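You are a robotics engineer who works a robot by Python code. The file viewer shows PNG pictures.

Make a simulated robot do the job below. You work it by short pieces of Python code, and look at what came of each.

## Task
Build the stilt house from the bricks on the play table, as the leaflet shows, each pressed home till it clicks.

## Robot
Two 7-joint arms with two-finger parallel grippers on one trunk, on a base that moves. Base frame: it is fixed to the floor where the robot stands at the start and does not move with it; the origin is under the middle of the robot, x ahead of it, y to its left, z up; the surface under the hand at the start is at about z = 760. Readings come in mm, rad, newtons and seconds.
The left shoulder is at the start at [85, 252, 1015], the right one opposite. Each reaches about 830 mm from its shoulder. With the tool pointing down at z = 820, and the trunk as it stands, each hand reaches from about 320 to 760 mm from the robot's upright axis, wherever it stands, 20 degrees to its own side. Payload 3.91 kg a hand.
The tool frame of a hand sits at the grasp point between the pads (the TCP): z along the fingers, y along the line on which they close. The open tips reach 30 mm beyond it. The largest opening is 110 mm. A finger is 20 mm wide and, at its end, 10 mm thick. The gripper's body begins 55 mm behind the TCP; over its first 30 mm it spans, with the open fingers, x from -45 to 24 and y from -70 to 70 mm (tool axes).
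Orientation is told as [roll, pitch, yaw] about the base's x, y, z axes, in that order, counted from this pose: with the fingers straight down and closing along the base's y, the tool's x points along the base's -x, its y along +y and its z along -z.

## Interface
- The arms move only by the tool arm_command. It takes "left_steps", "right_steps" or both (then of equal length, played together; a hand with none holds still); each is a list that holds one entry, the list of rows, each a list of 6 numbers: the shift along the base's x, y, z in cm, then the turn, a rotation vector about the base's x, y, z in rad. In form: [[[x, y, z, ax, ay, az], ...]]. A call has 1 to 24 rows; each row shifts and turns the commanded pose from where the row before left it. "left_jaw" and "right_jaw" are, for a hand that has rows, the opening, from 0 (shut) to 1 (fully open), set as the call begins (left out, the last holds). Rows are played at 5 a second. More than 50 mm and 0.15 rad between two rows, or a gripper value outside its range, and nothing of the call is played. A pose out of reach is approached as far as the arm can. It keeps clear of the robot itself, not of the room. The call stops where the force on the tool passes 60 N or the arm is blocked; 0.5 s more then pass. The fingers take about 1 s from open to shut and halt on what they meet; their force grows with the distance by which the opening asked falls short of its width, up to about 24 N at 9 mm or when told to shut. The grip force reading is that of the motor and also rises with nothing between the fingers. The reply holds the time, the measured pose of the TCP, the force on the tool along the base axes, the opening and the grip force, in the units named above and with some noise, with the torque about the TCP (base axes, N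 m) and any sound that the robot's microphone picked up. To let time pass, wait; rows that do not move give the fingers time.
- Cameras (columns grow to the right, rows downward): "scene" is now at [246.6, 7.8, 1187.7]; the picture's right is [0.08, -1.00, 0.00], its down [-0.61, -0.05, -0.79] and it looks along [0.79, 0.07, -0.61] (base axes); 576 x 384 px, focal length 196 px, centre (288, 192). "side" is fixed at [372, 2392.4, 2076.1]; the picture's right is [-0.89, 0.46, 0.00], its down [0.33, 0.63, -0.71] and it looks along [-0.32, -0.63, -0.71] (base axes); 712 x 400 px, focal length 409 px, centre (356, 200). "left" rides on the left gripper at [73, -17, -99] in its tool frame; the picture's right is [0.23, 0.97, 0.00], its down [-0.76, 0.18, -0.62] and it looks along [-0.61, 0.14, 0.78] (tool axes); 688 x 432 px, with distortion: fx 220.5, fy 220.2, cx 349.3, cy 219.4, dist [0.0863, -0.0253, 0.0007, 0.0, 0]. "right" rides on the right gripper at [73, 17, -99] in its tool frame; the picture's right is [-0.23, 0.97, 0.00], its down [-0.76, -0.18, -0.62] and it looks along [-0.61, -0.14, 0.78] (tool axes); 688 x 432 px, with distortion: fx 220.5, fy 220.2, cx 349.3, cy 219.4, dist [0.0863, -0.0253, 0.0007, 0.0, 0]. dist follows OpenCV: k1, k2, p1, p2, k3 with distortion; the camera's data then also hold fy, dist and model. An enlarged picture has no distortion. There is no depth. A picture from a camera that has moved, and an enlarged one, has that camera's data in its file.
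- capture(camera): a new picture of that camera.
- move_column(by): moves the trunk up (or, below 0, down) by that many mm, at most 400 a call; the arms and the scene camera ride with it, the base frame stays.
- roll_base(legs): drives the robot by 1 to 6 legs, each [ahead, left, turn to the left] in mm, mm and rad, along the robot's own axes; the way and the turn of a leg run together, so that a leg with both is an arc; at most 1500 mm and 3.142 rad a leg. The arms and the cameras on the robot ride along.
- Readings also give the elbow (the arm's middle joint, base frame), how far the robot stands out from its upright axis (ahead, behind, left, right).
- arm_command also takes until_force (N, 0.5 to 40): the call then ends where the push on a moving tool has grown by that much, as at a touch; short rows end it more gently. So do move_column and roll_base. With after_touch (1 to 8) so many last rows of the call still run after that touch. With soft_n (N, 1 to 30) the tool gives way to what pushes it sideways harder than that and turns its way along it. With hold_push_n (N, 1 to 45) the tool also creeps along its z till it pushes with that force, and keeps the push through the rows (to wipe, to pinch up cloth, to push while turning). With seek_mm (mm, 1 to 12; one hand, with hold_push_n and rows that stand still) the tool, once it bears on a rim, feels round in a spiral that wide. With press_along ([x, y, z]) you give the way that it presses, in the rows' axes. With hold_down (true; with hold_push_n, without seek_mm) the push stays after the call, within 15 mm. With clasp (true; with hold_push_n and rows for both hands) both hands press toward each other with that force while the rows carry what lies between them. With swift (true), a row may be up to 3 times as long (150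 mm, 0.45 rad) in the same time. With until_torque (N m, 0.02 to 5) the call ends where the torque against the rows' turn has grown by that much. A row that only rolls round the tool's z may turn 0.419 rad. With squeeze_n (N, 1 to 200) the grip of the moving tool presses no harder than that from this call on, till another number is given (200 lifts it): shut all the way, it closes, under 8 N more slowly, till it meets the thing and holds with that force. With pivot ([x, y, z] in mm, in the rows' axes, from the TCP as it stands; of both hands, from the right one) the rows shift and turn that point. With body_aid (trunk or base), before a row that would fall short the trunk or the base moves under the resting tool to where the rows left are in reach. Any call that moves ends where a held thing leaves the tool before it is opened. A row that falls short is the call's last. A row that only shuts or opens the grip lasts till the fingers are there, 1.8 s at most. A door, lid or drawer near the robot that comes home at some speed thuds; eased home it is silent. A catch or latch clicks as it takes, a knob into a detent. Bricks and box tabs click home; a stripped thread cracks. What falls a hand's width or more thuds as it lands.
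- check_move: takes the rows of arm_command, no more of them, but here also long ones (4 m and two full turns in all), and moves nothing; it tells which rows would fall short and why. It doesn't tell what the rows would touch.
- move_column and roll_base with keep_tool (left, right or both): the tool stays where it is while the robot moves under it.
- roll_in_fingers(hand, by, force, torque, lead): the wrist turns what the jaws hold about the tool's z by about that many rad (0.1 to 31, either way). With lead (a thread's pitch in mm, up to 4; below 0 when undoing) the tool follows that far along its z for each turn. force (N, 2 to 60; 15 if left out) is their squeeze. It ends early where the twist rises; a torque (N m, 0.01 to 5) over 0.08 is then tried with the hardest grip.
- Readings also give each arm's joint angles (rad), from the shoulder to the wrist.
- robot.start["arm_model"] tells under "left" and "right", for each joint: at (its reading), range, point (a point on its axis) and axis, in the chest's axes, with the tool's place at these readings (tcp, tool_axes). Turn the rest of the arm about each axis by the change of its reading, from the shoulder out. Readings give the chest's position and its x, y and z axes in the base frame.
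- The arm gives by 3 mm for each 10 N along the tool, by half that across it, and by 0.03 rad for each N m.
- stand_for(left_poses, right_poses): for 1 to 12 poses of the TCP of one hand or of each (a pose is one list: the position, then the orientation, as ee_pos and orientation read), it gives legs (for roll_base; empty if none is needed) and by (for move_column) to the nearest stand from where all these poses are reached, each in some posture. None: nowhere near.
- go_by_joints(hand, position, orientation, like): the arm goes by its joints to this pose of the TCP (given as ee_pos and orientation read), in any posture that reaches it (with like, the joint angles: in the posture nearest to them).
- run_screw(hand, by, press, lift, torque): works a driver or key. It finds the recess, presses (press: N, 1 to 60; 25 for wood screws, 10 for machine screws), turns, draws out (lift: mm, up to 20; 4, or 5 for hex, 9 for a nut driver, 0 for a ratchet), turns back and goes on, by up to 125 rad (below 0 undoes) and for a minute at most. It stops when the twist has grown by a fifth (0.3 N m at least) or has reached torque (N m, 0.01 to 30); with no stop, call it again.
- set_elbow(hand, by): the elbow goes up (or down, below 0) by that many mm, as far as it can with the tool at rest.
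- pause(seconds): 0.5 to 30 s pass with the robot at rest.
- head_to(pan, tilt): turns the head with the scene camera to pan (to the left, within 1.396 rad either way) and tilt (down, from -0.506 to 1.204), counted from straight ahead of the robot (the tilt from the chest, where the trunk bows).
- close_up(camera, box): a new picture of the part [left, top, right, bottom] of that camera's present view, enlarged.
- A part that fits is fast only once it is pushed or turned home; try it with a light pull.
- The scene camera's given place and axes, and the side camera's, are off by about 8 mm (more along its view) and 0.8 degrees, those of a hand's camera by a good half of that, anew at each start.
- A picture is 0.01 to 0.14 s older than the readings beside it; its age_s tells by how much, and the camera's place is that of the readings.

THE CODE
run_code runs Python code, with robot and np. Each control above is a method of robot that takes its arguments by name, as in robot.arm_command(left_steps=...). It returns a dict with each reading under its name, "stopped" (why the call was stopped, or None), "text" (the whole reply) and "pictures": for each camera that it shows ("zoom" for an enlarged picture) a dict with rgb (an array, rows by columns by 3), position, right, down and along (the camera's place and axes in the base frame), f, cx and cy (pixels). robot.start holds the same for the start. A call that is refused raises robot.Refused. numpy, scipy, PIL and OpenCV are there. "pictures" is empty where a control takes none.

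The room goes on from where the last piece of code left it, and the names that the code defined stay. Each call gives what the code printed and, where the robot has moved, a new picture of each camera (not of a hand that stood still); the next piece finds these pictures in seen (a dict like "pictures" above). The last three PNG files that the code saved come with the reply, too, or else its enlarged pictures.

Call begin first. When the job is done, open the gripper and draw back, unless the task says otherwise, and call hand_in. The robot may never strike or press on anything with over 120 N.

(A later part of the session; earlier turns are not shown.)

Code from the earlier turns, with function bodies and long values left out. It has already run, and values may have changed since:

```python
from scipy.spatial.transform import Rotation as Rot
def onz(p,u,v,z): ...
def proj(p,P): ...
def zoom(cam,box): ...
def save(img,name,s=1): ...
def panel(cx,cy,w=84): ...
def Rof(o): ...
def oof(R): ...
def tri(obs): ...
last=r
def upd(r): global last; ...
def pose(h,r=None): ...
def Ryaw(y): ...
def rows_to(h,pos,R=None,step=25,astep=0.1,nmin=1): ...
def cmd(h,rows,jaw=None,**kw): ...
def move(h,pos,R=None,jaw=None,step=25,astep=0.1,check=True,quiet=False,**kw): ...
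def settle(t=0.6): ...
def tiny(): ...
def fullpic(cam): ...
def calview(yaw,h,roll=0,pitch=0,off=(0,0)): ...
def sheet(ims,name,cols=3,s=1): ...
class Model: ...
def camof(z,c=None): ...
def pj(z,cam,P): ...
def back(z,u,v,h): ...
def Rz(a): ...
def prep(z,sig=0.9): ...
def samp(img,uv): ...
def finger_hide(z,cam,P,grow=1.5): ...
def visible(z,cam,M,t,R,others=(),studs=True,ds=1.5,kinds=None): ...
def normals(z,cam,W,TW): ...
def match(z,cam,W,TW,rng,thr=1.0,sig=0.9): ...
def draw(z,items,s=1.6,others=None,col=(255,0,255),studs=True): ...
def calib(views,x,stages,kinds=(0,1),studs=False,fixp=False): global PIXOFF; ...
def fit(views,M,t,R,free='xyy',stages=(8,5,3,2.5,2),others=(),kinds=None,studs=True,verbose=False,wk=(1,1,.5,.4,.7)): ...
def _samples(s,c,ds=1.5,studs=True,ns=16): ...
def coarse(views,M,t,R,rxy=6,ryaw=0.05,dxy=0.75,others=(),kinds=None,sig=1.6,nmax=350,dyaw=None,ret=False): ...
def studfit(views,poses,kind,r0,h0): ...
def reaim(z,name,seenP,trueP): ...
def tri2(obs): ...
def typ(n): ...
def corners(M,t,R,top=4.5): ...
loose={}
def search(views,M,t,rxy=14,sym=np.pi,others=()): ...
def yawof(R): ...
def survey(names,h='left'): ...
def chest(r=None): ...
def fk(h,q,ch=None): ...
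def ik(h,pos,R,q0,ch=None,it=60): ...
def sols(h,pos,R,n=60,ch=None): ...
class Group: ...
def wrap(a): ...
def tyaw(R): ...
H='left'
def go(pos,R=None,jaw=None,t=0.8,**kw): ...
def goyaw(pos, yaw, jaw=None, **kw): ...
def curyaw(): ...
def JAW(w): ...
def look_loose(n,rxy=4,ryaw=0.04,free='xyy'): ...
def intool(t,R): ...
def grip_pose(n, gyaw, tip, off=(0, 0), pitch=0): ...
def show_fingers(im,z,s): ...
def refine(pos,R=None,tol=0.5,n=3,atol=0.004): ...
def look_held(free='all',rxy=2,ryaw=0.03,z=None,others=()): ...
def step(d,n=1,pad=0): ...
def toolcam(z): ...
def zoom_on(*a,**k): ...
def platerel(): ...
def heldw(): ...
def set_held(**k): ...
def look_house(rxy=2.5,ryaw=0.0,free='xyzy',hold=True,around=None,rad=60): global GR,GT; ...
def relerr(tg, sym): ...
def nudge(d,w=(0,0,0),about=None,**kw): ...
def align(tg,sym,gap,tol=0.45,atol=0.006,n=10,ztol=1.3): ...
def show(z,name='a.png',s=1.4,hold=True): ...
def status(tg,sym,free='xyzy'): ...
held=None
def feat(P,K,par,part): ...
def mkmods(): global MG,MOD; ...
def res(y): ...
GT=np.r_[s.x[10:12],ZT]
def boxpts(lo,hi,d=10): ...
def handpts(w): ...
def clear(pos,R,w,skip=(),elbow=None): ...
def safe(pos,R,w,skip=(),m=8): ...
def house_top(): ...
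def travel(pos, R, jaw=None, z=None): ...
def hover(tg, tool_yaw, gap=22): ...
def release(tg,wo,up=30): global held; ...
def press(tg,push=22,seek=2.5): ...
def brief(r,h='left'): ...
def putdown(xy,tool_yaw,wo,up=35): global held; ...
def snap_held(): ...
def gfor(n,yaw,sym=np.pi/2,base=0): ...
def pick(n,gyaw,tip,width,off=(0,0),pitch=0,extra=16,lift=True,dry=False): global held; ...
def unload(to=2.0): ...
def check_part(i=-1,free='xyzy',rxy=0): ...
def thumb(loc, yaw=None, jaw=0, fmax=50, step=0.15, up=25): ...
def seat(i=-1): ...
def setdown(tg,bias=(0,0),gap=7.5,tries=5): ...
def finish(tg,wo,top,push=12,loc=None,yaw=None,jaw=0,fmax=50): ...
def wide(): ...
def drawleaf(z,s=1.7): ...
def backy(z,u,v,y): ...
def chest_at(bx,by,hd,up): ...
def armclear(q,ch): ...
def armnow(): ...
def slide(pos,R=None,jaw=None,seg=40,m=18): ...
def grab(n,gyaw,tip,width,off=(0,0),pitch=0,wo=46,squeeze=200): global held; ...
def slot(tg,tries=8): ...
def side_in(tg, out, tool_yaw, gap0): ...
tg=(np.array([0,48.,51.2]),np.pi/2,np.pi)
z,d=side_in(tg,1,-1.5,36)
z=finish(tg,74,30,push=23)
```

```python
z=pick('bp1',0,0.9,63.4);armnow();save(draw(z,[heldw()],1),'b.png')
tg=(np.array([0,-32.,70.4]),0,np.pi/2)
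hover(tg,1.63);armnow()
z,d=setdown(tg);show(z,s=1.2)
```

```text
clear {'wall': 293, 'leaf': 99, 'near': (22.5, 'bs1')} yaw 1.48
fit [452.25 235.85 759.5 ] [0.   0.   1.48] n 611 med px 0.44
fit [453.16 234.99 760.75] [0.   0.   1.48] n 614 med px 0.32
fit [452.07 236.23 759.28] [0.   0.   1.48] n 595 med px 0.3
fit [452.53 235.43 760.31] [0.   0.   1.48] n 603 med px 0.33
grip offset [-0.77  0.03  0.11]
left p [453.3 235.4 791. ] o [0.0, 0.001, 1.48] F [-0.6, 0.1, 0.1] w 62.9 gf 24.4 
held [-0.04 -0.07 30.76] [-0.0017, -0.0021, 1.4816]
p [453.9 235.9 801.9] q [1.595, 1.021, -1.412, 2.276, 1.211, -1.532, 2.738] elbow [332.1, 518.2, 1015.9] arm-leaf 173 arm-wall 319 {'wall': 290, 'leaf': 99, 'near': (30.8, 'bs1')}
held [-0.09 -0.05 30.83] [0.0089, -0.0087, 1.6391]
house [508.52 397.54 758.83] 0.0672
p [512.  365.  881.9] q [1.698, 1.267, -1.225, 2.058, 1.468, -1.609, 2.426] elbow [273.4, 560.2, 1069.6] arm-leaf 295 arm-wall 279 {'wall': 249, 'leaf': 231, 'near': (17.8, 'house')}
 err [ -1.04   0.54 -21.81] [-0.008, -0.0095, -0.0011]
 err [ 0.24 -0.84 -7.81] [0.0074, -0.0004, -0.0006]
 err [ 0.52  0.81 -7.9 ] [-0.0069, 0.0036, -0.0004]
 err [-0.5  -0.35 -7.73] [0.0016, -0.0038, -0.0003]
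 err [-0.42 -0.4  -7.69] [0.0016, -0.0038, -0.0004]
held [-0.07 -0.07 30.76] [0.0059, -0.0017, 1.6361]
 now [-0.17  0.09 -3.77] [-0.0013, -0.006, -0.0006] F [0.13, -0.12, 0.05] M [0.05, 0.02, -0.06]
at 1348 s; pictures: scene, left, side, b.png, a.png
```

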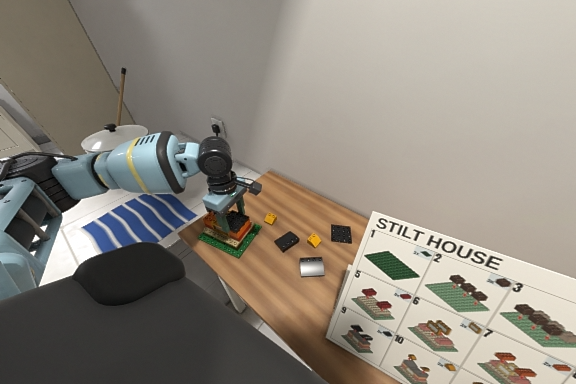

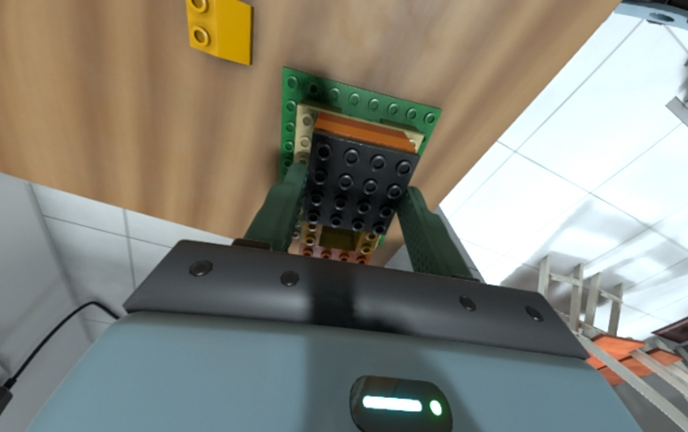

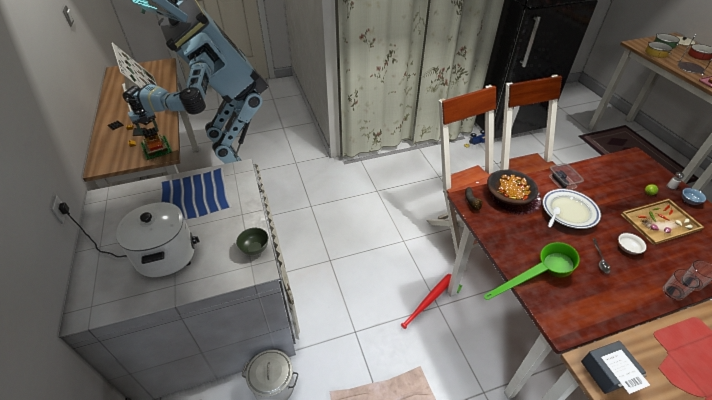

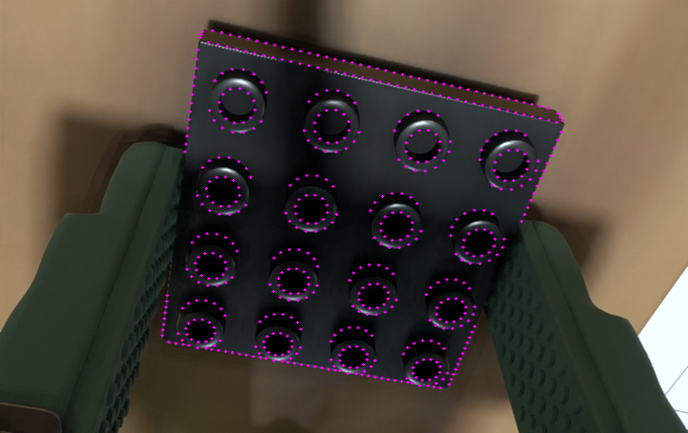

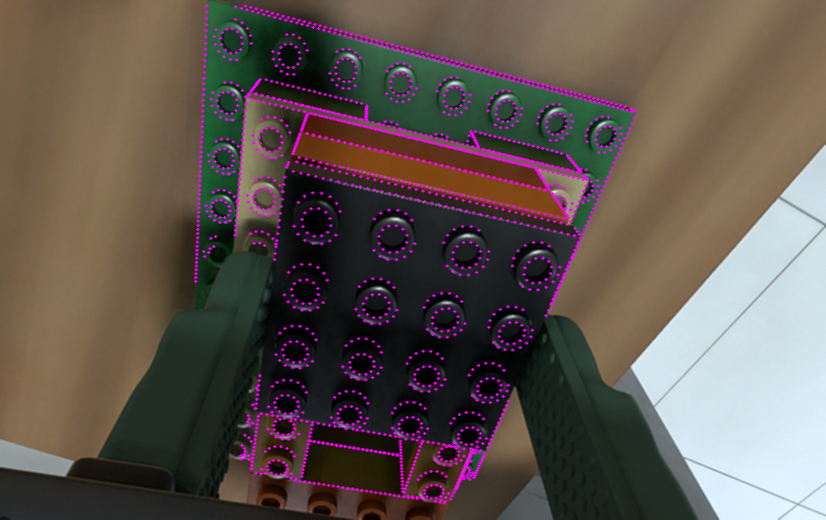

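```python
z=finish(tg,74,26,push=12,loc=[0,-33,70.4+3.4+10.9]);show(z,s=1)
```

```text
left p [510.5 362.6 863.1] o [0.004, 0.008, 1.638] F [-1.9, 1.0, 12.2] w 62.9 gf 24.2 
held [-0.05 -0.04 30.77] [0.0009, -0.0007, 1.6385]
 now [-0.06  0.06 -3.35] [-0.0006, -0.001, -0.0005] F [-1.84, 0.95, 13.03] M [0.03, 0.03, -0.02]
unloaded [0.93, 0.75, 2.38]
left p [510.3 363.8 863.6] o [0.004, 0.008, 1.638] F [-0.6, 0.3, -0.2] w 74.0 gf 0.0 
house [508.99 395.03 759.6 ] 0.0673
seat check [-0.08  0.05  3.33] [0.0026, 0.005, 0.0015]
['heard: click']
forces [3.2, 6.8, 10.1, 12.9, 15.5, 18.8, 22.1, 23.5, 27.4, 25.2, 27.8, 31.8, 33.9] click True [-1.8, 3.0, 33.9] None
unloaded [0.73, 0.13, 2.08]
seat check [ 0.01  0.07 -0.09] [0.0094, 0.0009, 0.0011]
OK True [506.43 394.33 759.74] 0.06805640922675714
at 1378 s; pictures: scene, left, side, a.png
```

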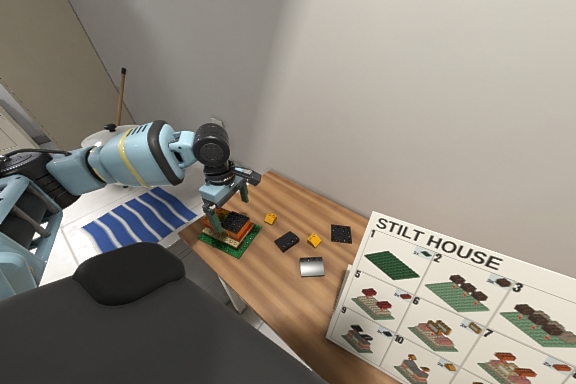

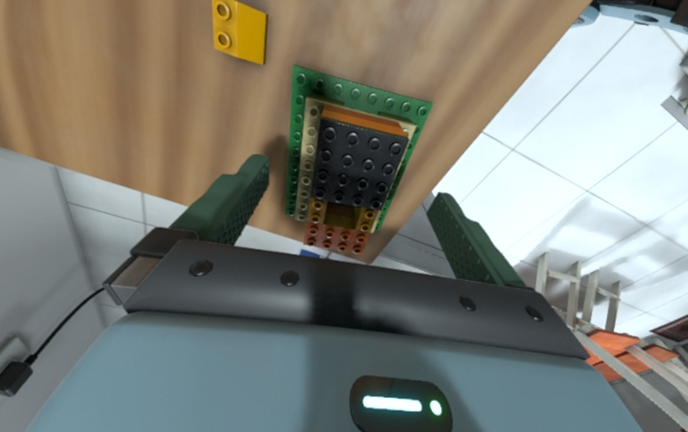

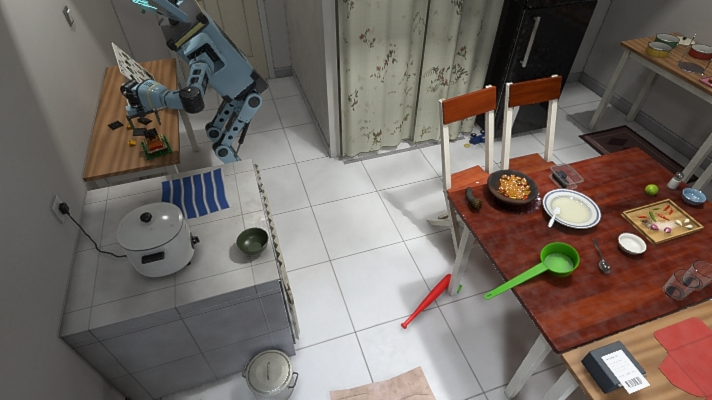

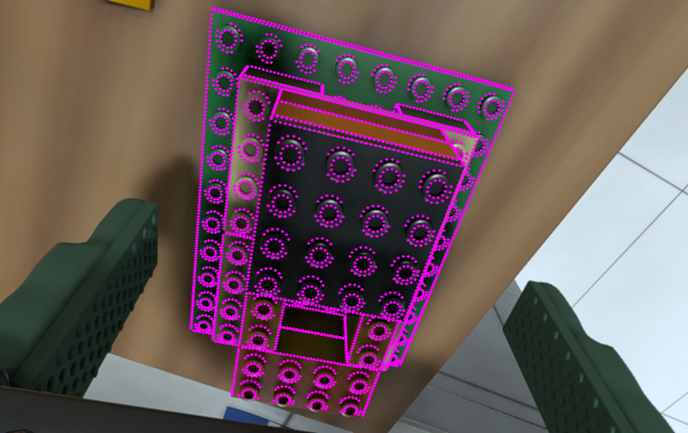

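```python
p,Rt=grip_pose('bp2',-np.pi/2,0.9)
travel(np.array([650,230,890.]),Rt,JAW(80));armnow()
for dz in (0,50,95): print(armclear(ik(H,p+[0,0,dz],Rt,last['left_joint angles']),chest()))
slide(p+[0,0,60],Rt,seg=60)
_tr=travel
def travel(pos,R,jaw=None,z=None):
    # short hops that stay well away from the house need not rise over it
    p=pose(H)[0]
    if z is None and np.linalg.norm(p[:2]-pos[:2])<25 and np.linalg.norm(Rot.from_matrix(R@pose(H)[1].T).as_rotvec())<0.1 and np.linalg.norm(p[:2]-GT[:2])>170 and not held:
        safe(pos,R,110*(jaw or 1));go(pos,R,jaw,step=15,until_force=8);return
    _tr(pos,R,jaw,z)
z=pick('bp2',-np.pi/2,0.9,63.4);armnow()
go(pose(H)[0]+[0,5,45]);slide(np.array([660,230,880.]),seg=60)
tg=(np.array([0,32.,70.4]),0,np.pi/2)
hover(tg,-1.5);armnow()
z,d=setdown(tg,bias=(0,0.4),gap=9);show(z,s=1.2)
```

```text
p [650.1 228.3 889.9] q [1.861, 0.689, -1.311, 1.541, 1.396, -1.676, -0.365] elbow [424.3, 441.7, 1050.7] arm-leaf 187 arm-wall 124 {'wall': 84, 'leaf': 144, 'near': (76.7, 'bs1')}
(np.float64(79.28688884854671), np.float64(72.40051016181224), array([ 465.15,  304.32, 1006.95]))
(np.float64(75.64252633809726), np.float64(72.37050077061735), array([ 470.35,  310.74, 1030.14]))
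(np.float64(83.91890719637563), np.float64(72.36310810182408), array([ 474.22,  313.01, 1051.81]))
p [679.1  83.  851.2] q [1.862, 0.286, -1.391, 1.23, 1.323, -1.6, -0.265] elbow [474.0, 311.0, 1036.7] arm-leaf 77 arm-wall 73 {'wall': 33, 'leaf': 77, 'near': (51.0, 'bp2')}
clear {'wall': 33, 'leaf': 47, 'near': (50.3, 'ys2')} yaw -1.2
fit [678.33  82.48 759.5 ] [0.   0.   0.37] n 610 med px 0.35
fit [678.01  83.32 759.32] [0.   0.   0.37] n 602 med px 0.31
fit [677.76  82.46 759.9 ] [0.   0.   0.37] n 597 med px 0.34
fit [678.24  82.67 760.04] [0.   0.   0.37] n 597 med px 0.38
grip offset [ 0.84 -0.33 -0.16]
left p [677.4  82.9 791.1] o [-0.002, -0.008, -1.202] F [-0.5, -0.2, 0.1] w 62.7 gf 24.2 
held [-0.69  0.03 31.31] [-0.0038, 0.0006, 0.3717]
p [677.1  83.9 803.1] q [1.784, 0.271, -1.403, 1.18, 1.272, -1.532, -0.293] elbow [465.1, 306.8, 1010.1] arm-leaf 78 arm-wall 73 {'wall': 34, 'leaf': 59, 'near': (49.9, 'ys2')}
p [660.3 229.5 879. ] q [1.859, 0.668, -1.333, 1.487, 1.391, -1.646, -0.393] elbow [427.1, 429.8, 1050.9] arm-leaf 189 arm-wall 115 {'wall': 74, 'leaf': 151, 'near': (66.8, 'bs1')}
held [-0.6  -0.02 31.08] [-0.0067, 0.0071, 0.0644]
house [507.28 394.51 760.25] 0.0671
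p [504.8 426.2 883.5] q [1.716, 1.408, -1.271, 1.993, 1.499, -1.541, -0.915] elbow [234.2, 577.3, 1083.1] arm-leaf 360 arm-wall 298 {'wall': 263, 'leaf': 346, 'near': (18.1, 'house')}
 err [  0.5    1.38 -21.77] [0.0071, -0.0066, 0.0028]
 err [-0.72 -0.41 -9.07] [0.0038, -0.0008, 0.0031]
 err [ 0.31 -0.89 -9.14] [0.0045, 0.0033, -0.0071]
 err [-0.38  0.1  -8.99] [0.0036, 0.0012, 0.0024]
held [-0.58 -0.03 31.02] [-0.0037, -0.0009, 0.0634]
 now [ 0.    0.03 -3.68] [0.0036, 0.0012, 0.0006] F [-0.09, 0.3, 0.17] M [0.03, 0.0, -0.01]
at 1429 s; pictures: scene, left, side, a.png
```

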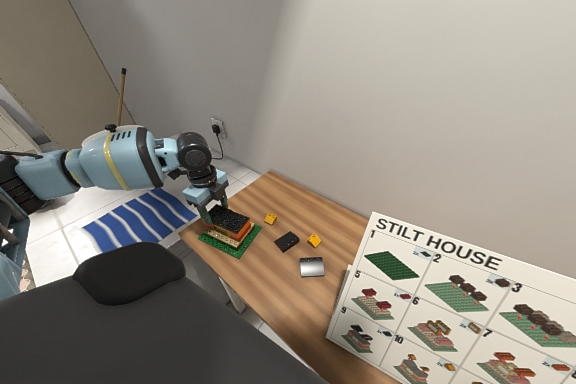

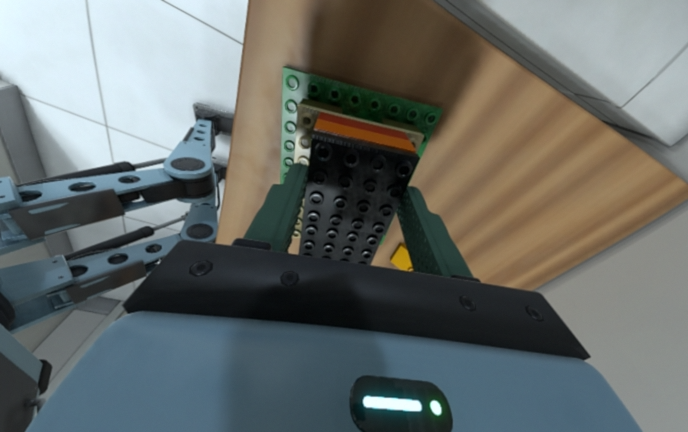

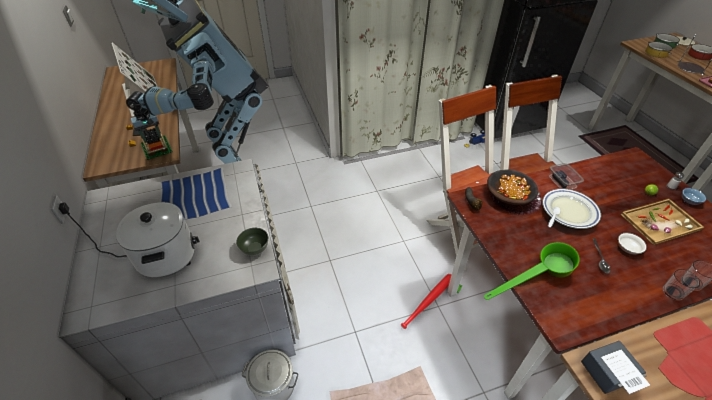

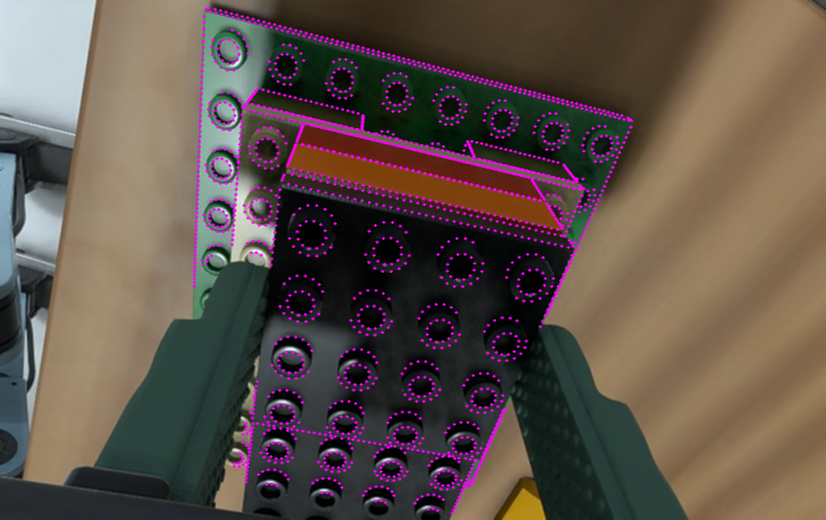

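```python
z=finish(tg,74,26,push=12,loc=[0,33,70.4+3.4+10.9]);show(z,s=1)
for n in('bs1','bs2'):
    for g in (0,np.pi):
        p,Rt=grip_pose(n,g,2);print(n,loose[n][1],round(g,2),round(tyaw(Rt),2),clear(p,Rt,78,(n,)),clear(p+[0,0,80],Rt,78,(n,))['leaf'])
```

```text
left p [506.5 428.2 864.1] o [0.004, 0.0, -1.51] F [-1.8, 0.6, 10.7] w 62.7 gf 24.0 
held [-0.58 -0.02 31.03] [-0.0017, -0.0029, 0.0632]
 now [-0.02  0.02 -3.34] [0.0015, 0.003, 0.0006] F [-1.63, 0.87, 10.42] M [0.06, 0.11, -0.03]
unloaded [-0.6, 0.22, 0.25]
left p [506.6 428.2 864.1] o [0.004, 0.0, -1.51] F [-0.6, 0.5, 0.7] w 73.9 gf 0.0 
house [507.29 396.05 758.83] 0.0637
seat check [0.01 0.02 3.38] [0.0003, -0.0016, -0.0013]
['heard: click']
forces [2.0, 7.0, 8.9, 13.9, 15.5, 20.4, 22.3, 25.6, 27.4, 28.0, 26.9, 31.8, 33.2] click True [-1.6, 3.2, 33.2] None
unloaded [0.2, 0.4, 2.58]
seat check [ 0.12 -0.12 -0.07] [0.0021, 0.003, 0.0005]
OK True [506.84 396.16 760.24] 0.06491731310469427
bs1 [568.47 220.1  759.5 ] 0 1.17 {'wall': 167, 'leaf': 98, 'near': (27.8, 'ys2')} 81
bs1 [568.47 220.1  759.5 ] 3.14 -1.97 {'wall': 172, 'leaf': 138, 'near': (27.8, 'ys2')} 138
bs2 [528.23 116.51 759.5 ] 0 -2.57 {'wall': 184, 'leaf': 30, 'near': (45.7, 'bs1')} 7
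bs2 [528.23 116.51 759.5 ] 3.14 0.57 {'wall': 190, 'leaf': 2, 'near': (45.7, 'bs1')} 12
at 1459 s; pictures: scene, left, side, a.png
```

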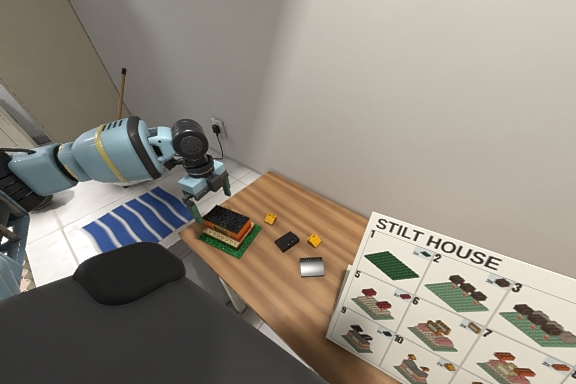

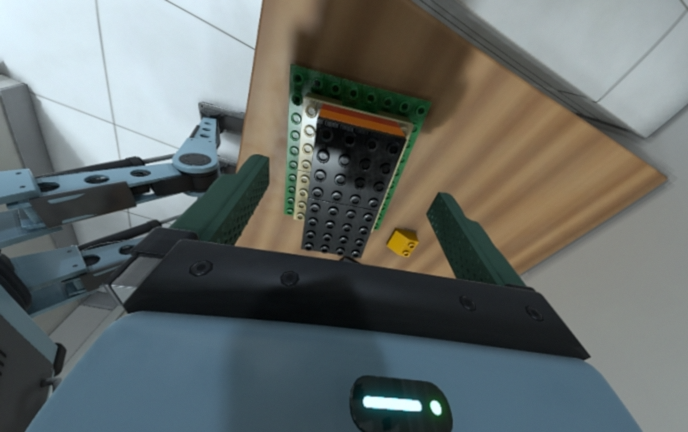

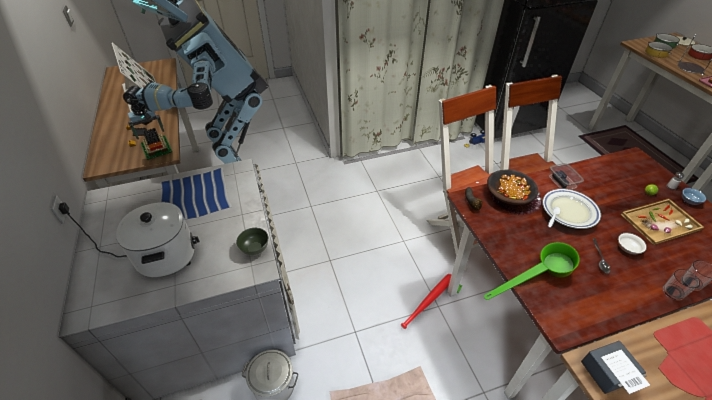

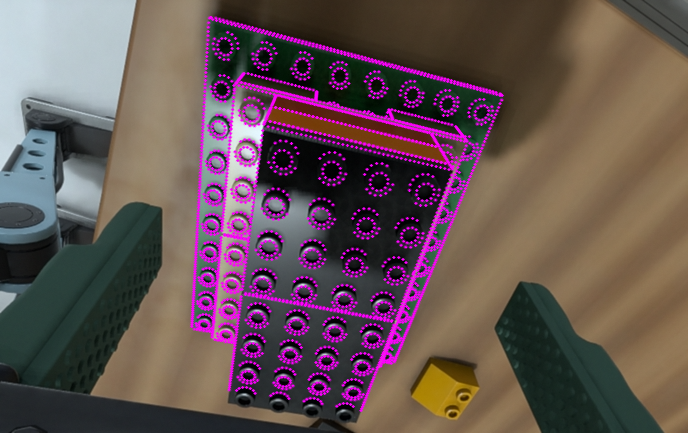

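```python
z=pick('bs1',0,3,63.4,off=(-3,0));armnow();save(draw(z,[heldw()],1.2),'b.png')
tg=(np.array([0,-40.,76.8]),np.pi/2,2*np.pi)
hover(tg,1.63);armnow()
z,d=setdown(tg);show(z,s=1.2)
```

```text
clear {'wall': 168, 'leaf': 95, 'near': (24.9, 'ys2')} yaw 1.17
fit [567.28 219.82 759.5 ] [0.   0.   1.17] n 318 med px 0.39
fit [567.23 220.59 759.24] [0.   0.   1.17] n 319 med px 0.37
fit [567.49 221.17 759.65] [0.   0.   1.17] n 314 med px 0.39
grip offset [-0.57 -0.2   0.55]
left p [567.  218.7 792.2] o [0.001, -0.002, 1.171] F [0.5, 0.7, -0.4] w 62.8 gf 23.2 
held [-2.43  0.07 32.48] [0.0032, 0.0007, 1.1757]
p [567.3 217.  803.9] q [1.595, 0.787, -1.281, 1.848, 1.227, -1.604, 2.196] elbow [381.7, 465.1, 995.7] arm-leaf 144 arm-wall 203 {'wall': 168, 'leaf': 92, 'near': (28.7, 'ys2')}
held [-2.3  -0.16 32.04] [-0.0016, -0.006, 1.6301]
house [507.08 394.83 759.58] 0.0629
p [508.6 352.4 890.1] q [1.621, 1.243, -1.117, 2.089, 1.45, -1.656, 2.456] elbow [279.9, 555.7, 1059.3] arm-leaf 285 arm-wall 282 {'wall': 252, 'leaf': 218, 'near': (19.1, 'house')}
 err [  1.05   0.07 -21.66] [-0.0061, 0.0012, 0.0038]
 err [ 0.3  -0.36 -7.31] [0.0004, 0.0086, -0.0046]
held [-2.35 -0.12 32.12] [-0.0086, 0.001, 1.64]
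 now [-0.11  0.09 -3.75] [0.0004, 0.0086, 0.0006] F [-0.22, -0.2, 0.11] M [0.03, 0.01, -0.03]
at 1486 s; pictures: scene, left, side, b.png, a.png
```

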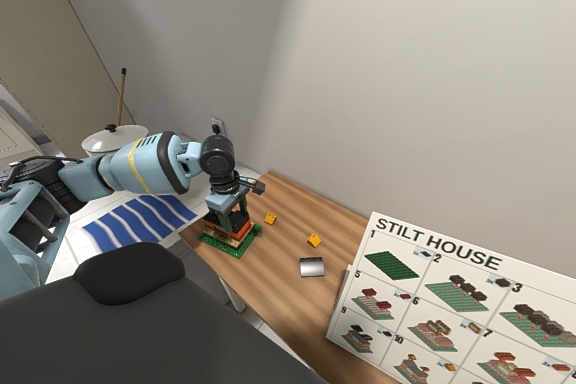

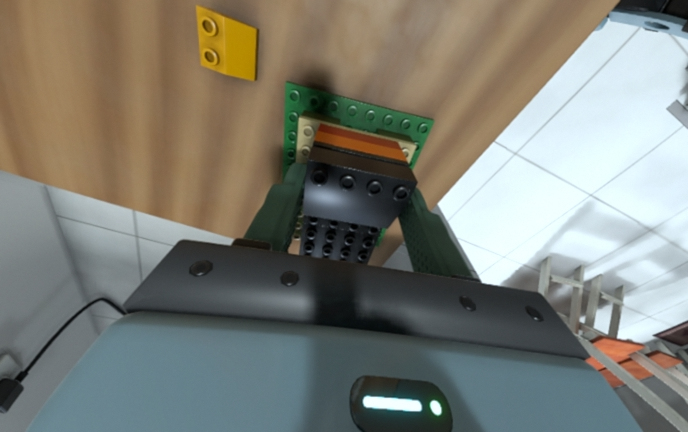

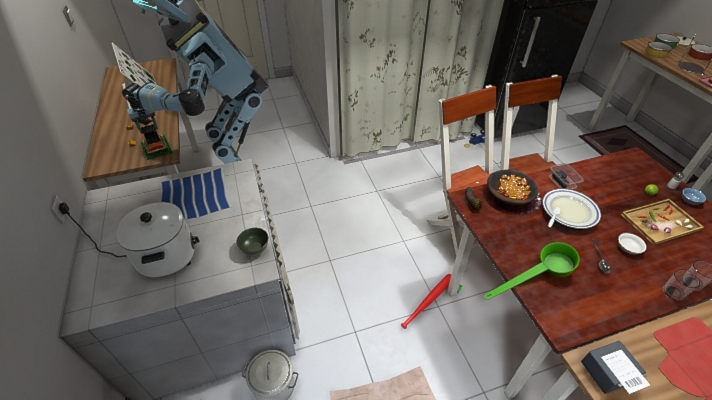

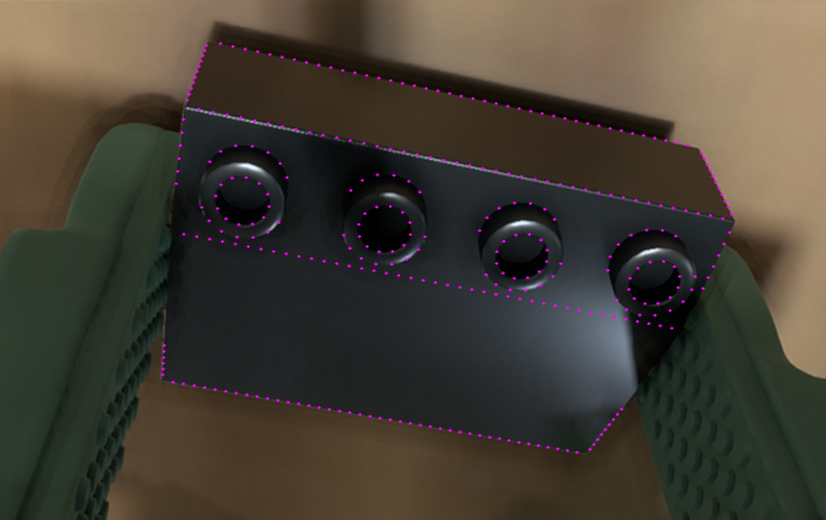

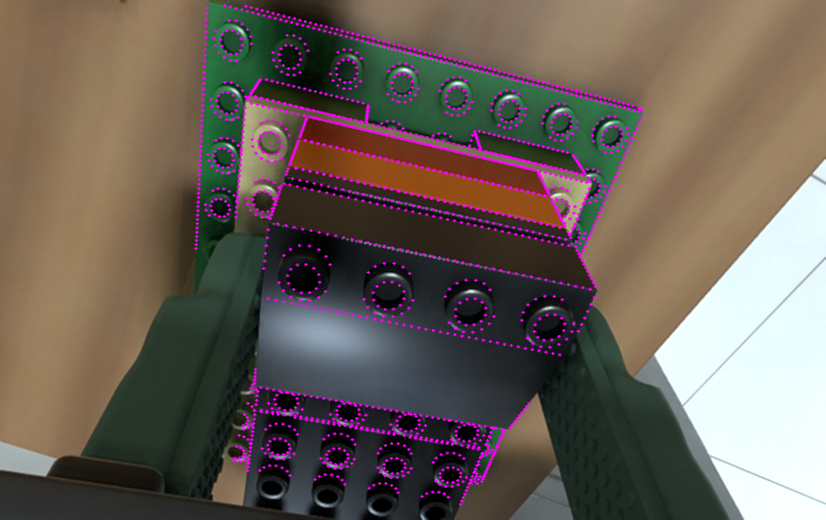

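```python
z=finish(tg,74,36,push=20,loc=[0,-35,76.8+3.4+18.0]);show(z,s=1.2)
```

```text
left p [510.6 352.5 872. ] o [-0.008, 0.003, 1.639] F [-2.5, 2.5, 19.5] w 62.8 gf 23.7 
held [-2.34 -0.12 32.12] [-0.0126, 0.001, 1.64]
 now [-0.07  0.02 -3.19] [0.0002, 0.0126, 0.0003] F [-2.32, 1.24, 19.65] M [0.1, 0.12, -0.03]
unloaded [-0.36, 0.08, 2.11]
left p [510.2 353.2 871.3] o [-0.008, 0.003, 1.641] F [-0.3, -0.5, 1.1] w 73.8 gf 0.2 
house [508.46 395.64 760.  ] 0.0722
seat check [-0.16  0.13  3.04] [0.0015, -0.0068, 0.0029]
['heard: click']
forces [4.5, 7.2, 7.9, 11.5, 13.9, 17.7, 20.9, 23.3, 22.4, 27.6, 29.0, 30.8, 34.4, 36.7, 38.7] click True [-5.3, 2.6, 38.7] None
unloaded [-0.3, 0.79, 2.58]
seat check [-0.24  0.13 -0.3 ] [0.0101, 0.0047, 0.0032]
OK True [507.77 394.84 758.59] 0.07528387507299314
at 1517 s; pictures: scene, left, side, a.png
```

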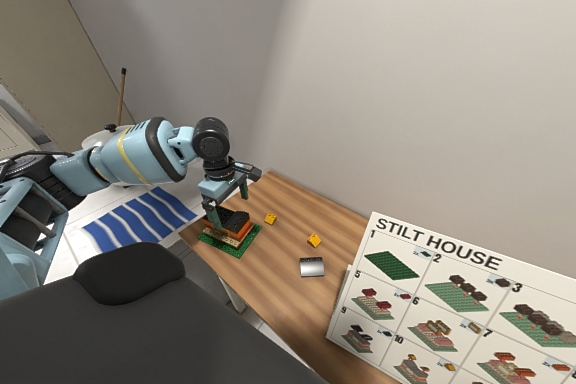

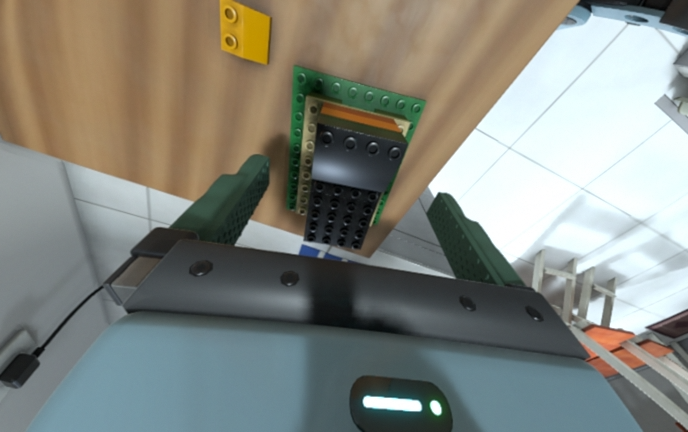

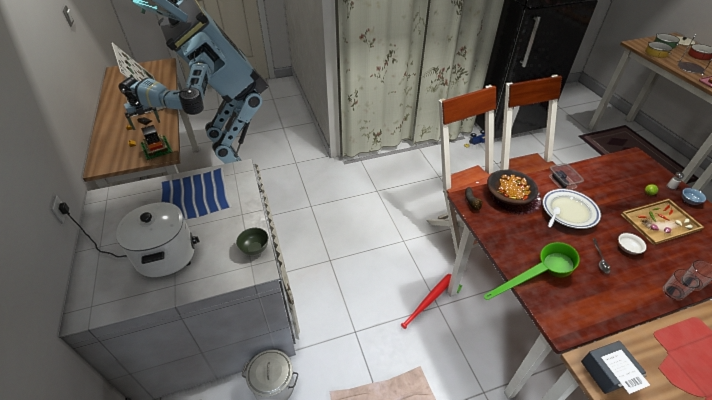

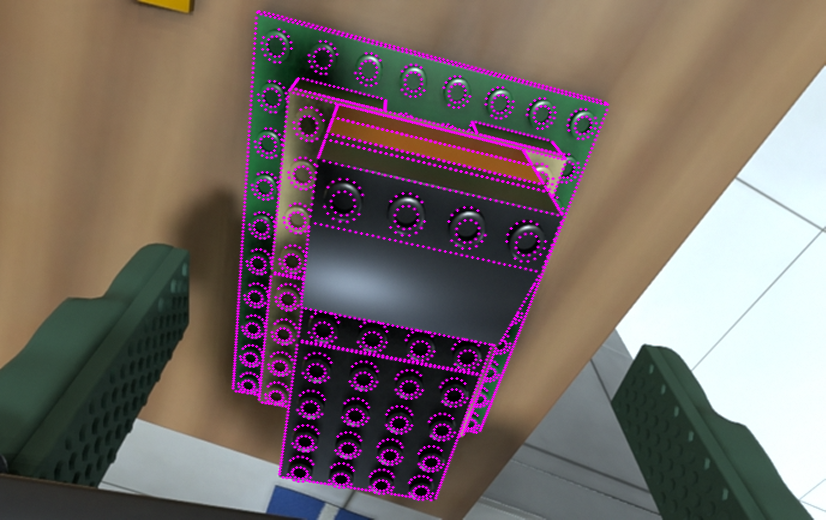

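```python
for dg in (0,0.15):
  for pt in (0,-0.12,-0.2,-0.3):
    p,Rt=grip_pose('bs2',dg,3+10*abs(pt),(-4,0),pt);q=ik(H,p,Rt,[1.7,0.5,-1.3,1.9,1.2,-1.6,-1.0])
    print(dg,pt,round(tyaw(Rt),2),clear(p,Rt,78,('bs2',)),[clear(p+[0,0,dz],Rt,78,('bs2',))['leaf'] for dz in (15,30,45)],q,None if q is None else round(armclear(q,chest())[0]))
```

```text
0 0 -2.57 {'wall': 181, 'leaf': 32, 'near': (49.7, 'ys2')} [33, 32, 25] [ 1.64  0.58 -1.41  1.89  1.2  -1.6  -1.28] 45
0 -0.12 -2.57 {'wall': 166, 'leaf': 42, 'near': (47.0, 'ys2')} [45, 44, 38] [ 1.63  0.59 -1.37  1.83  1.31 -1.58 -1.36] 62
0 -0.2 -2.57 {'wall': 158, 'leaf': 42, 'near': (45.1, 'ys2')} [46, 53, 47] [ 1.62  0.6  -1.34  1.78  1.39 -1.57 -1.42] 75
0 -0.3 -2.57 {'wall': 148, 'leaf': 43, 'near': (42.5, 'ys2')} [47, 55, 59] [ 1.6   0.59 -1.32  1.71  1.48 -1.57 -1.49] 92
0.15 0 -2.42 {'wall': 190, 'leaf': 33, 'near': (43.7, 'ys2')} [32, 33, 33] [ 1.63  0.58 -1.4   1.89  1.19 -1.61 -1.13] 45
0.15 -0.12 -2.42 {'wall': 178, 'leaf': 46, 'near': (40.8, 'ys2')} [49, 50, 46] [ 1.61  0.6  -1.35  1.84  1.3  -1.58 -1.22] 65
0.15 -0.2 -2.42 {'wall': 171, 'leaf': 46, 'near': (38.9, 'ys2')} [49, 57, 56] [ 1.59  0.61 -1.32  1.8   1.37 -1.56 -1.27] 79
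0.15 -0.3 -2.42 {'wall': 162, 'leaf': 46, 'near': (36.2, 'ys2')} [50, 58, 68] [ 1.58  0.62 -1.29  1.74  1.46 -1.55 -1.35] 97
at 1517 s; pictures: none, as the robot has not moved
```

```python
a=dict(n='bs2',gyaw=0,tip=4,off=(-3,0),pitch=-0.11)
p,Rt=grip_pose(**a)
travel(np.array([550,225,915.]),Rt,JAW(80));slide(np.array([548,205,835.]),Rt,seg=50);slide(p+[0,0,36],Rt,seg=35)
grab(**a,width=63.4,wo=80)
nudge([0,6,22],step=8,until_force=6);settle(0.5);z=set_held(rxy=3,ryaw=0.03)
slide(np.array([545,205,830.]),seg=50)
tg=(np.array([0,40.,76.8]),-np.pi/2,2*np.pi)
hover(tg,-1.5);armnow()
z,d=setdown(tg);show(z,s=1.2)
```

```text
p [548.3 205.9 833.5] q [1.648, 0.799, -1.264, 1.881, 1.395, -1.642, -1.522] elbow [385.3, 464.9, 1007.5] arm-leaf 144 arm-wall 206 {'wall': 167, 'leaf': 110, 'near': (24.8, 'ys2')}
p [532.4 119.2 828.3] q [1.642, 0.592, -1.295, 1.874, 1.339, -1.667, -1.332] elbow [419.6, 408.8, 989.7] arm-leaf 57 arm-wall 208 {'wall': 169, 'leaf': 39, 'near': (16.3, 'bs2')}
fit [527.26 116.46 759.5 ] [ 0.    0.   -2.57] n 301 med px 0.28
fit [527.35 116.57 759.74] [ 0.    0.   -2.57] n 306 med px 0.13
{'wall': 169, 'leaf': 41, 'near': (49.1, 'ys2')}
fit [526.98 117.23 759.67] [ 0.    0.   -2.57] n 310 med px 0.25
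fit [527.38 118.15 758.58] [ 0.    0.   -2.57] n 309 med px 0.26
grip offset [ 0.19 -0.57  0.3 ]
p [532.5 122.1 792.1] q [1.59, 0.59, -1.328, 1.845, 1.269, -1.613, -1.358] elbow [413.2, 410.9, 973.9] arm-leaf 60 arm-wall 210 {'wall': 170, 'leaf': 43, 'near': (7.6, 'bs2')}
left p [532.5 122.1 792.1] o [0.001, -0.103, -2.573] F [-0.6, -0.3, -0.1] w 62.9 gf 24.2 
held [-2.95  0.   33.97] [0.0002, -0.0002, -2.5738]
p [546.  205.  829.5] q [1.639, 0.799, -1.265, 1.892, 1.377, -1.637, -1.511] elbow [386.9, 467.0, 1003.6] arm-leaf 142 arm-wall 208 {'wall': 170, 'leaf': 109, 'near': (28.3, 'ys2')}
held [-2.85 -0.11 33.65] [-0.0037, -0.0076, -1.4946]
house [508.49 394.97 759.51] 0.0709
p [505.1 439.5 891. ] q [1.546, 1.452, -1.066, 1.946, 1.592, -1.508, -1.0] elbow [219.4, 581.5, 1083.0] arm-leaf 387 arm-wall 305 {'wall': 266, 'leaf': 370, 'near': (19.3, 'house')}
 err [  0.14   1.67 -21.39] [0.0079, -0.0031, -0.0048]
 err [-0.32 -0.2  -7.05] [-0.0033, -0.0009, -0.0046]
held [-2.87 -0.09 33.74] [0.0003, 0.0024, -1.4919]
 now [-0.02  0.1  -3.74] [-0.0024, 0.0001, 0.0018] F [0.09, -0.03, -0.22] M [0.0, 0.03, -0.04]
at 1565 s; pictures: scene, left, side, a.png
```

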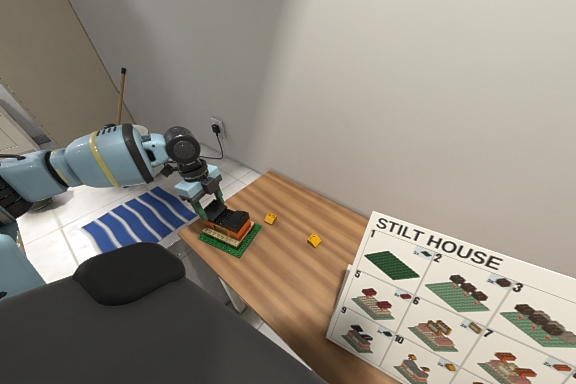

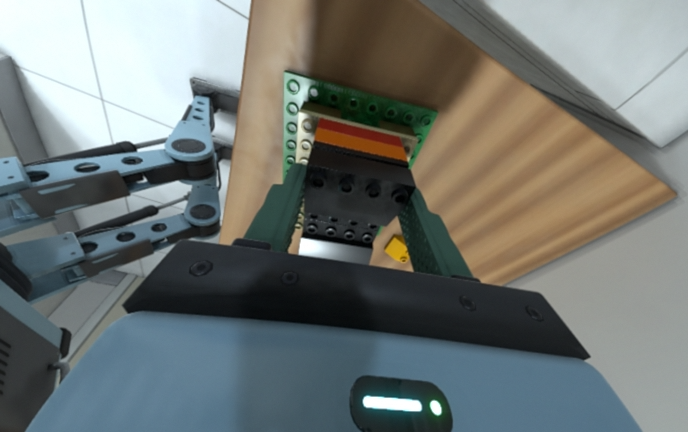

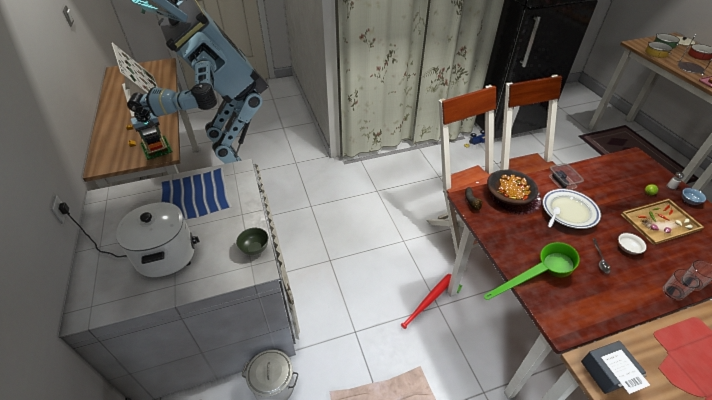

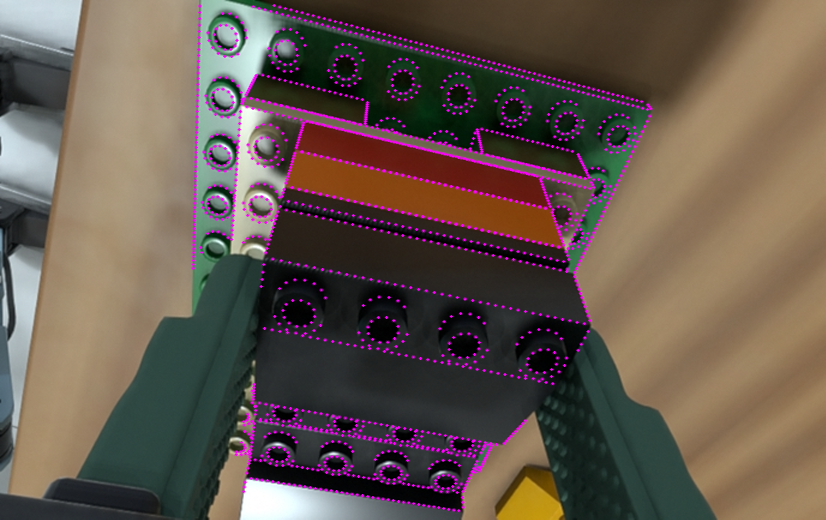

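```python
z=finish(tg,74,36,push=18,loc=[0,35,76.8+3.4+18.0]);show(z,s=1.2)
for n in('ys1','ys2'):
    for g in (0,np.pi):
        p,Rt=grip_pose(n,g,7.5,(-5,0));print(n,loose[n][1],round(g,2),round(tyaw(Rt),2),clear(p,Rt,48,(n,)),clear(p+[0,0,60],Rt,48,(n,)))
```

```text
left p [505.5 442.  873.2] o [0.009, -0.097, -1.488] F [-1.5, 0.6, 18.3] w 62.9 gf 24.4 
held [-2.89 -0.09 33.76] [0.0043, -0.0006, -1.4884]
 now [ 0.02  0.08 -3.1 ] [0.0002, 0.0043, 0.0018] F [-2.16, 0.93, 18.76] M [-0.1, 0.12, -0.09]
unloaded [-0.3, 0.26, 1.16]
left p [505.5 441.9 873.4] o [0.009, -0.097, -1.488] F [0.5, -0.1, 1.1] w 73.9 gf 0.0 
house [508.21 395.04 759.43] 0.0844
seat check [0.04 0.01 3.33] [0.0031, -0.0065, 0.001]
['heard: click']
forces [4.5, 7.2, 8.8, 12.3, 17.2, 20.1, 19.8, 22.8, 25.4, 26.3, 28.6] click True [-2.3, 1.6, 28.6] None
unloaded [0.12, 0.15, 2.04]
seat check [ 0.08 -0.23  0.09] [-0.0079, 0.0039, 0.0002]
OK True [508.55 395.64 759.56] 0.08201978067259581
ys1 [615.21 310.54 759.5 ] 0 3.12 {'wall': 105, 'leaf': 226, 'near': (30.3, 'house')} {'wall': 105, 'leaf': 217, 'near': (58.3, 'house')}
ys1 [615.21 310.54 759.5 ] 3.14 -0.02 {'wall': 153, 'leaf': 228, 'near': (9.0, 'house')} {'wall': 153, 'leaf': 221, 'near': (58.3, 'house')}
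ys2 [608.56 144.75 759.5 ] 0 -1.77 {'wall': 123, 'leaf': 83, 'near': (82.4, 'house')} {'wall': 123, 'leaf': 79, 'near': (105.9, 'house')}
ys2 [608.56 144.75 759.5 ] 3.14 1.37 {'wall': 122, 'leaf': 71, 'near': (117.7, 'ys1')} {'wall': 122, 'leaf': 44, 'near': (136.5, 'house')}
at 1594 s; pictures: scene, left, side, a.png
```

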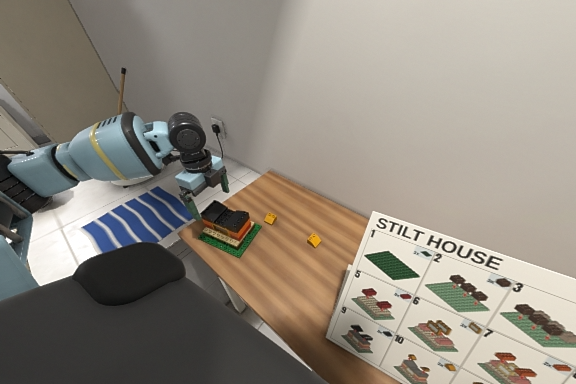

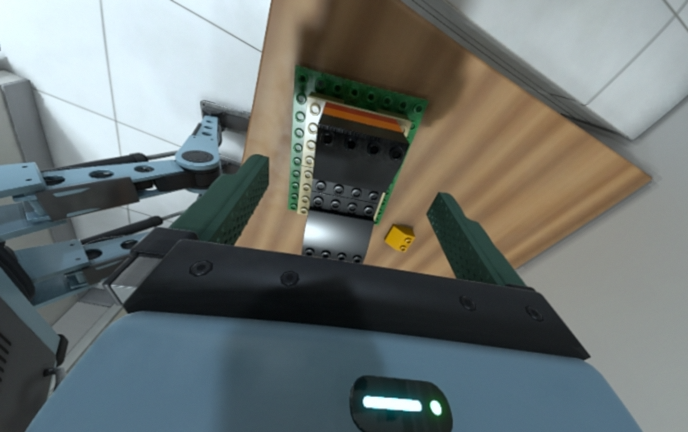

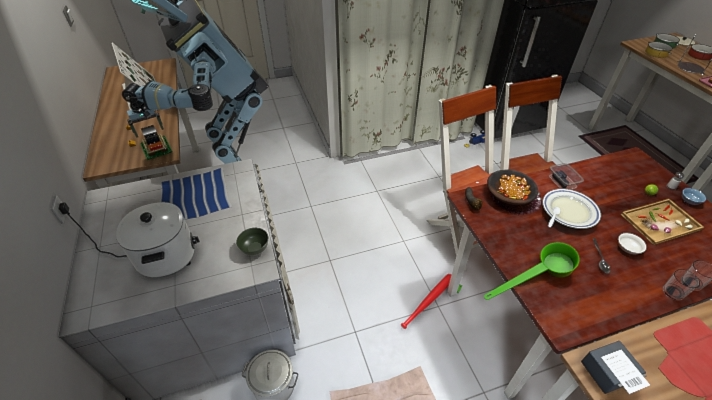

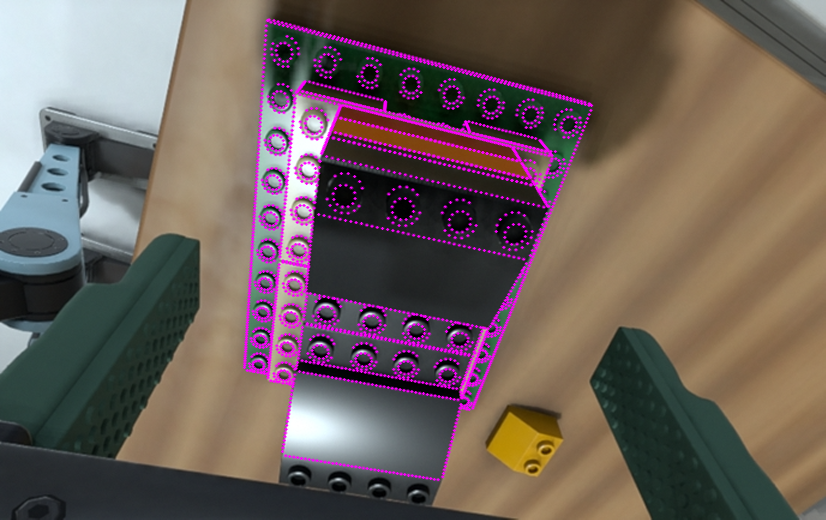

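```python
z=pick('ys1',0,8,31.4,off=(-7,0));armnow();save(draw(z,[heldw()],1),'b.png')
tg=(np.array([0,48.,96.0]),-np.pi/2,2*np.pi)
hover(tg,-1.49);armnow()
z,d=setdown(tg);z,d,w=status(tg,tg[2],'all');show(z,s=1.2)
```

```text
clear {'wall': 103, 'leaf': 227, 'near': (32.3, 'house')} yaw 3.12
fit [613.78 310.24 759.5 ] [0.   0.   3.12] n 209 med px 0.57
fit [614.46 311.84 759.79] [0.   0.   3.12] n 208 med px 0.46
fit [614.62 311.73 759.87] [0.   0.   3.12] n 212 med px 0.31
fit [613.94 311.22 759.4 ] [0.   0.   3.12] n 211 med px 0.38
grip offset [-0.67 -0.14  0.2 ]
left p [621.8 311.4 797.1] o [0.003, -0.004, 3.113] F [0.2, -1.2, 0.3] w 30.6 gf 23.8 
held [-7.65 -0.03 37.52] [-0.0036, 0.0059, 3.1238]
p [621.9 310.  810.9] q [1.597, 0.867, -1.175, 1.609, 1.271, -1.595, -2.477] elbow [369.1, 484.4, 1000.2] arm-leaf 247 arm-wall 165 {'wall': 103, 'leaf': 224, 'near': (33.0, 'house')}
held [-7.62  0.03 37.47] [0.0008, -0.0043, -1.4873]
house [509.66 396.16 758.83] 0.0808
p [504.4 452.2 914.5] q [1.529, 1.443, -0.972, 1.96, 1.536, -1.63, -0.986] elbow [219.2, 581.9, 1086.2] arm-leaf 388 arm-wall 305 {'wall': 268, 'leaf': 377, 'near': (25.0, 'house')}
 err [  0.66  -0.2  -22.26] [0.0042, 0.0011, -0.0024]
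 err [-0.34 -0.49 -7.55] [0.0042, 0.0011, -0.0028]
 err [-0.37 -0.5  -7.59] [0.0042, 0.0011, -0.0028]
 err [ 0.73  0.72 -6.55] [0.0042, 0.0011, -0.003]
 err [-0.18  0.23 -7.62] [0.0042, 0.0011, -0.0027]
held [-7.57  0.   37.34] [0.0008, -0.0053, -1.4878]
 now [ 0.05 -0.   -3.14] [0.0052, 0.0012, -0.0013] F [0.31, -0.04, -0.35] M [-0.02, -0.04, 0.03]
held [-7.59  0.02 37.41] [0.0009, -0.0053, -1.4878]
 now [ 0.01 -0.04 -3.07] [0.0052, 0.0013, -0.0013] F [0.31, -0.04, -0.35] M [-0.02, -0.04, 0.03]
at 1627 s; pictures: scene, left, side, b.png, a.png
```

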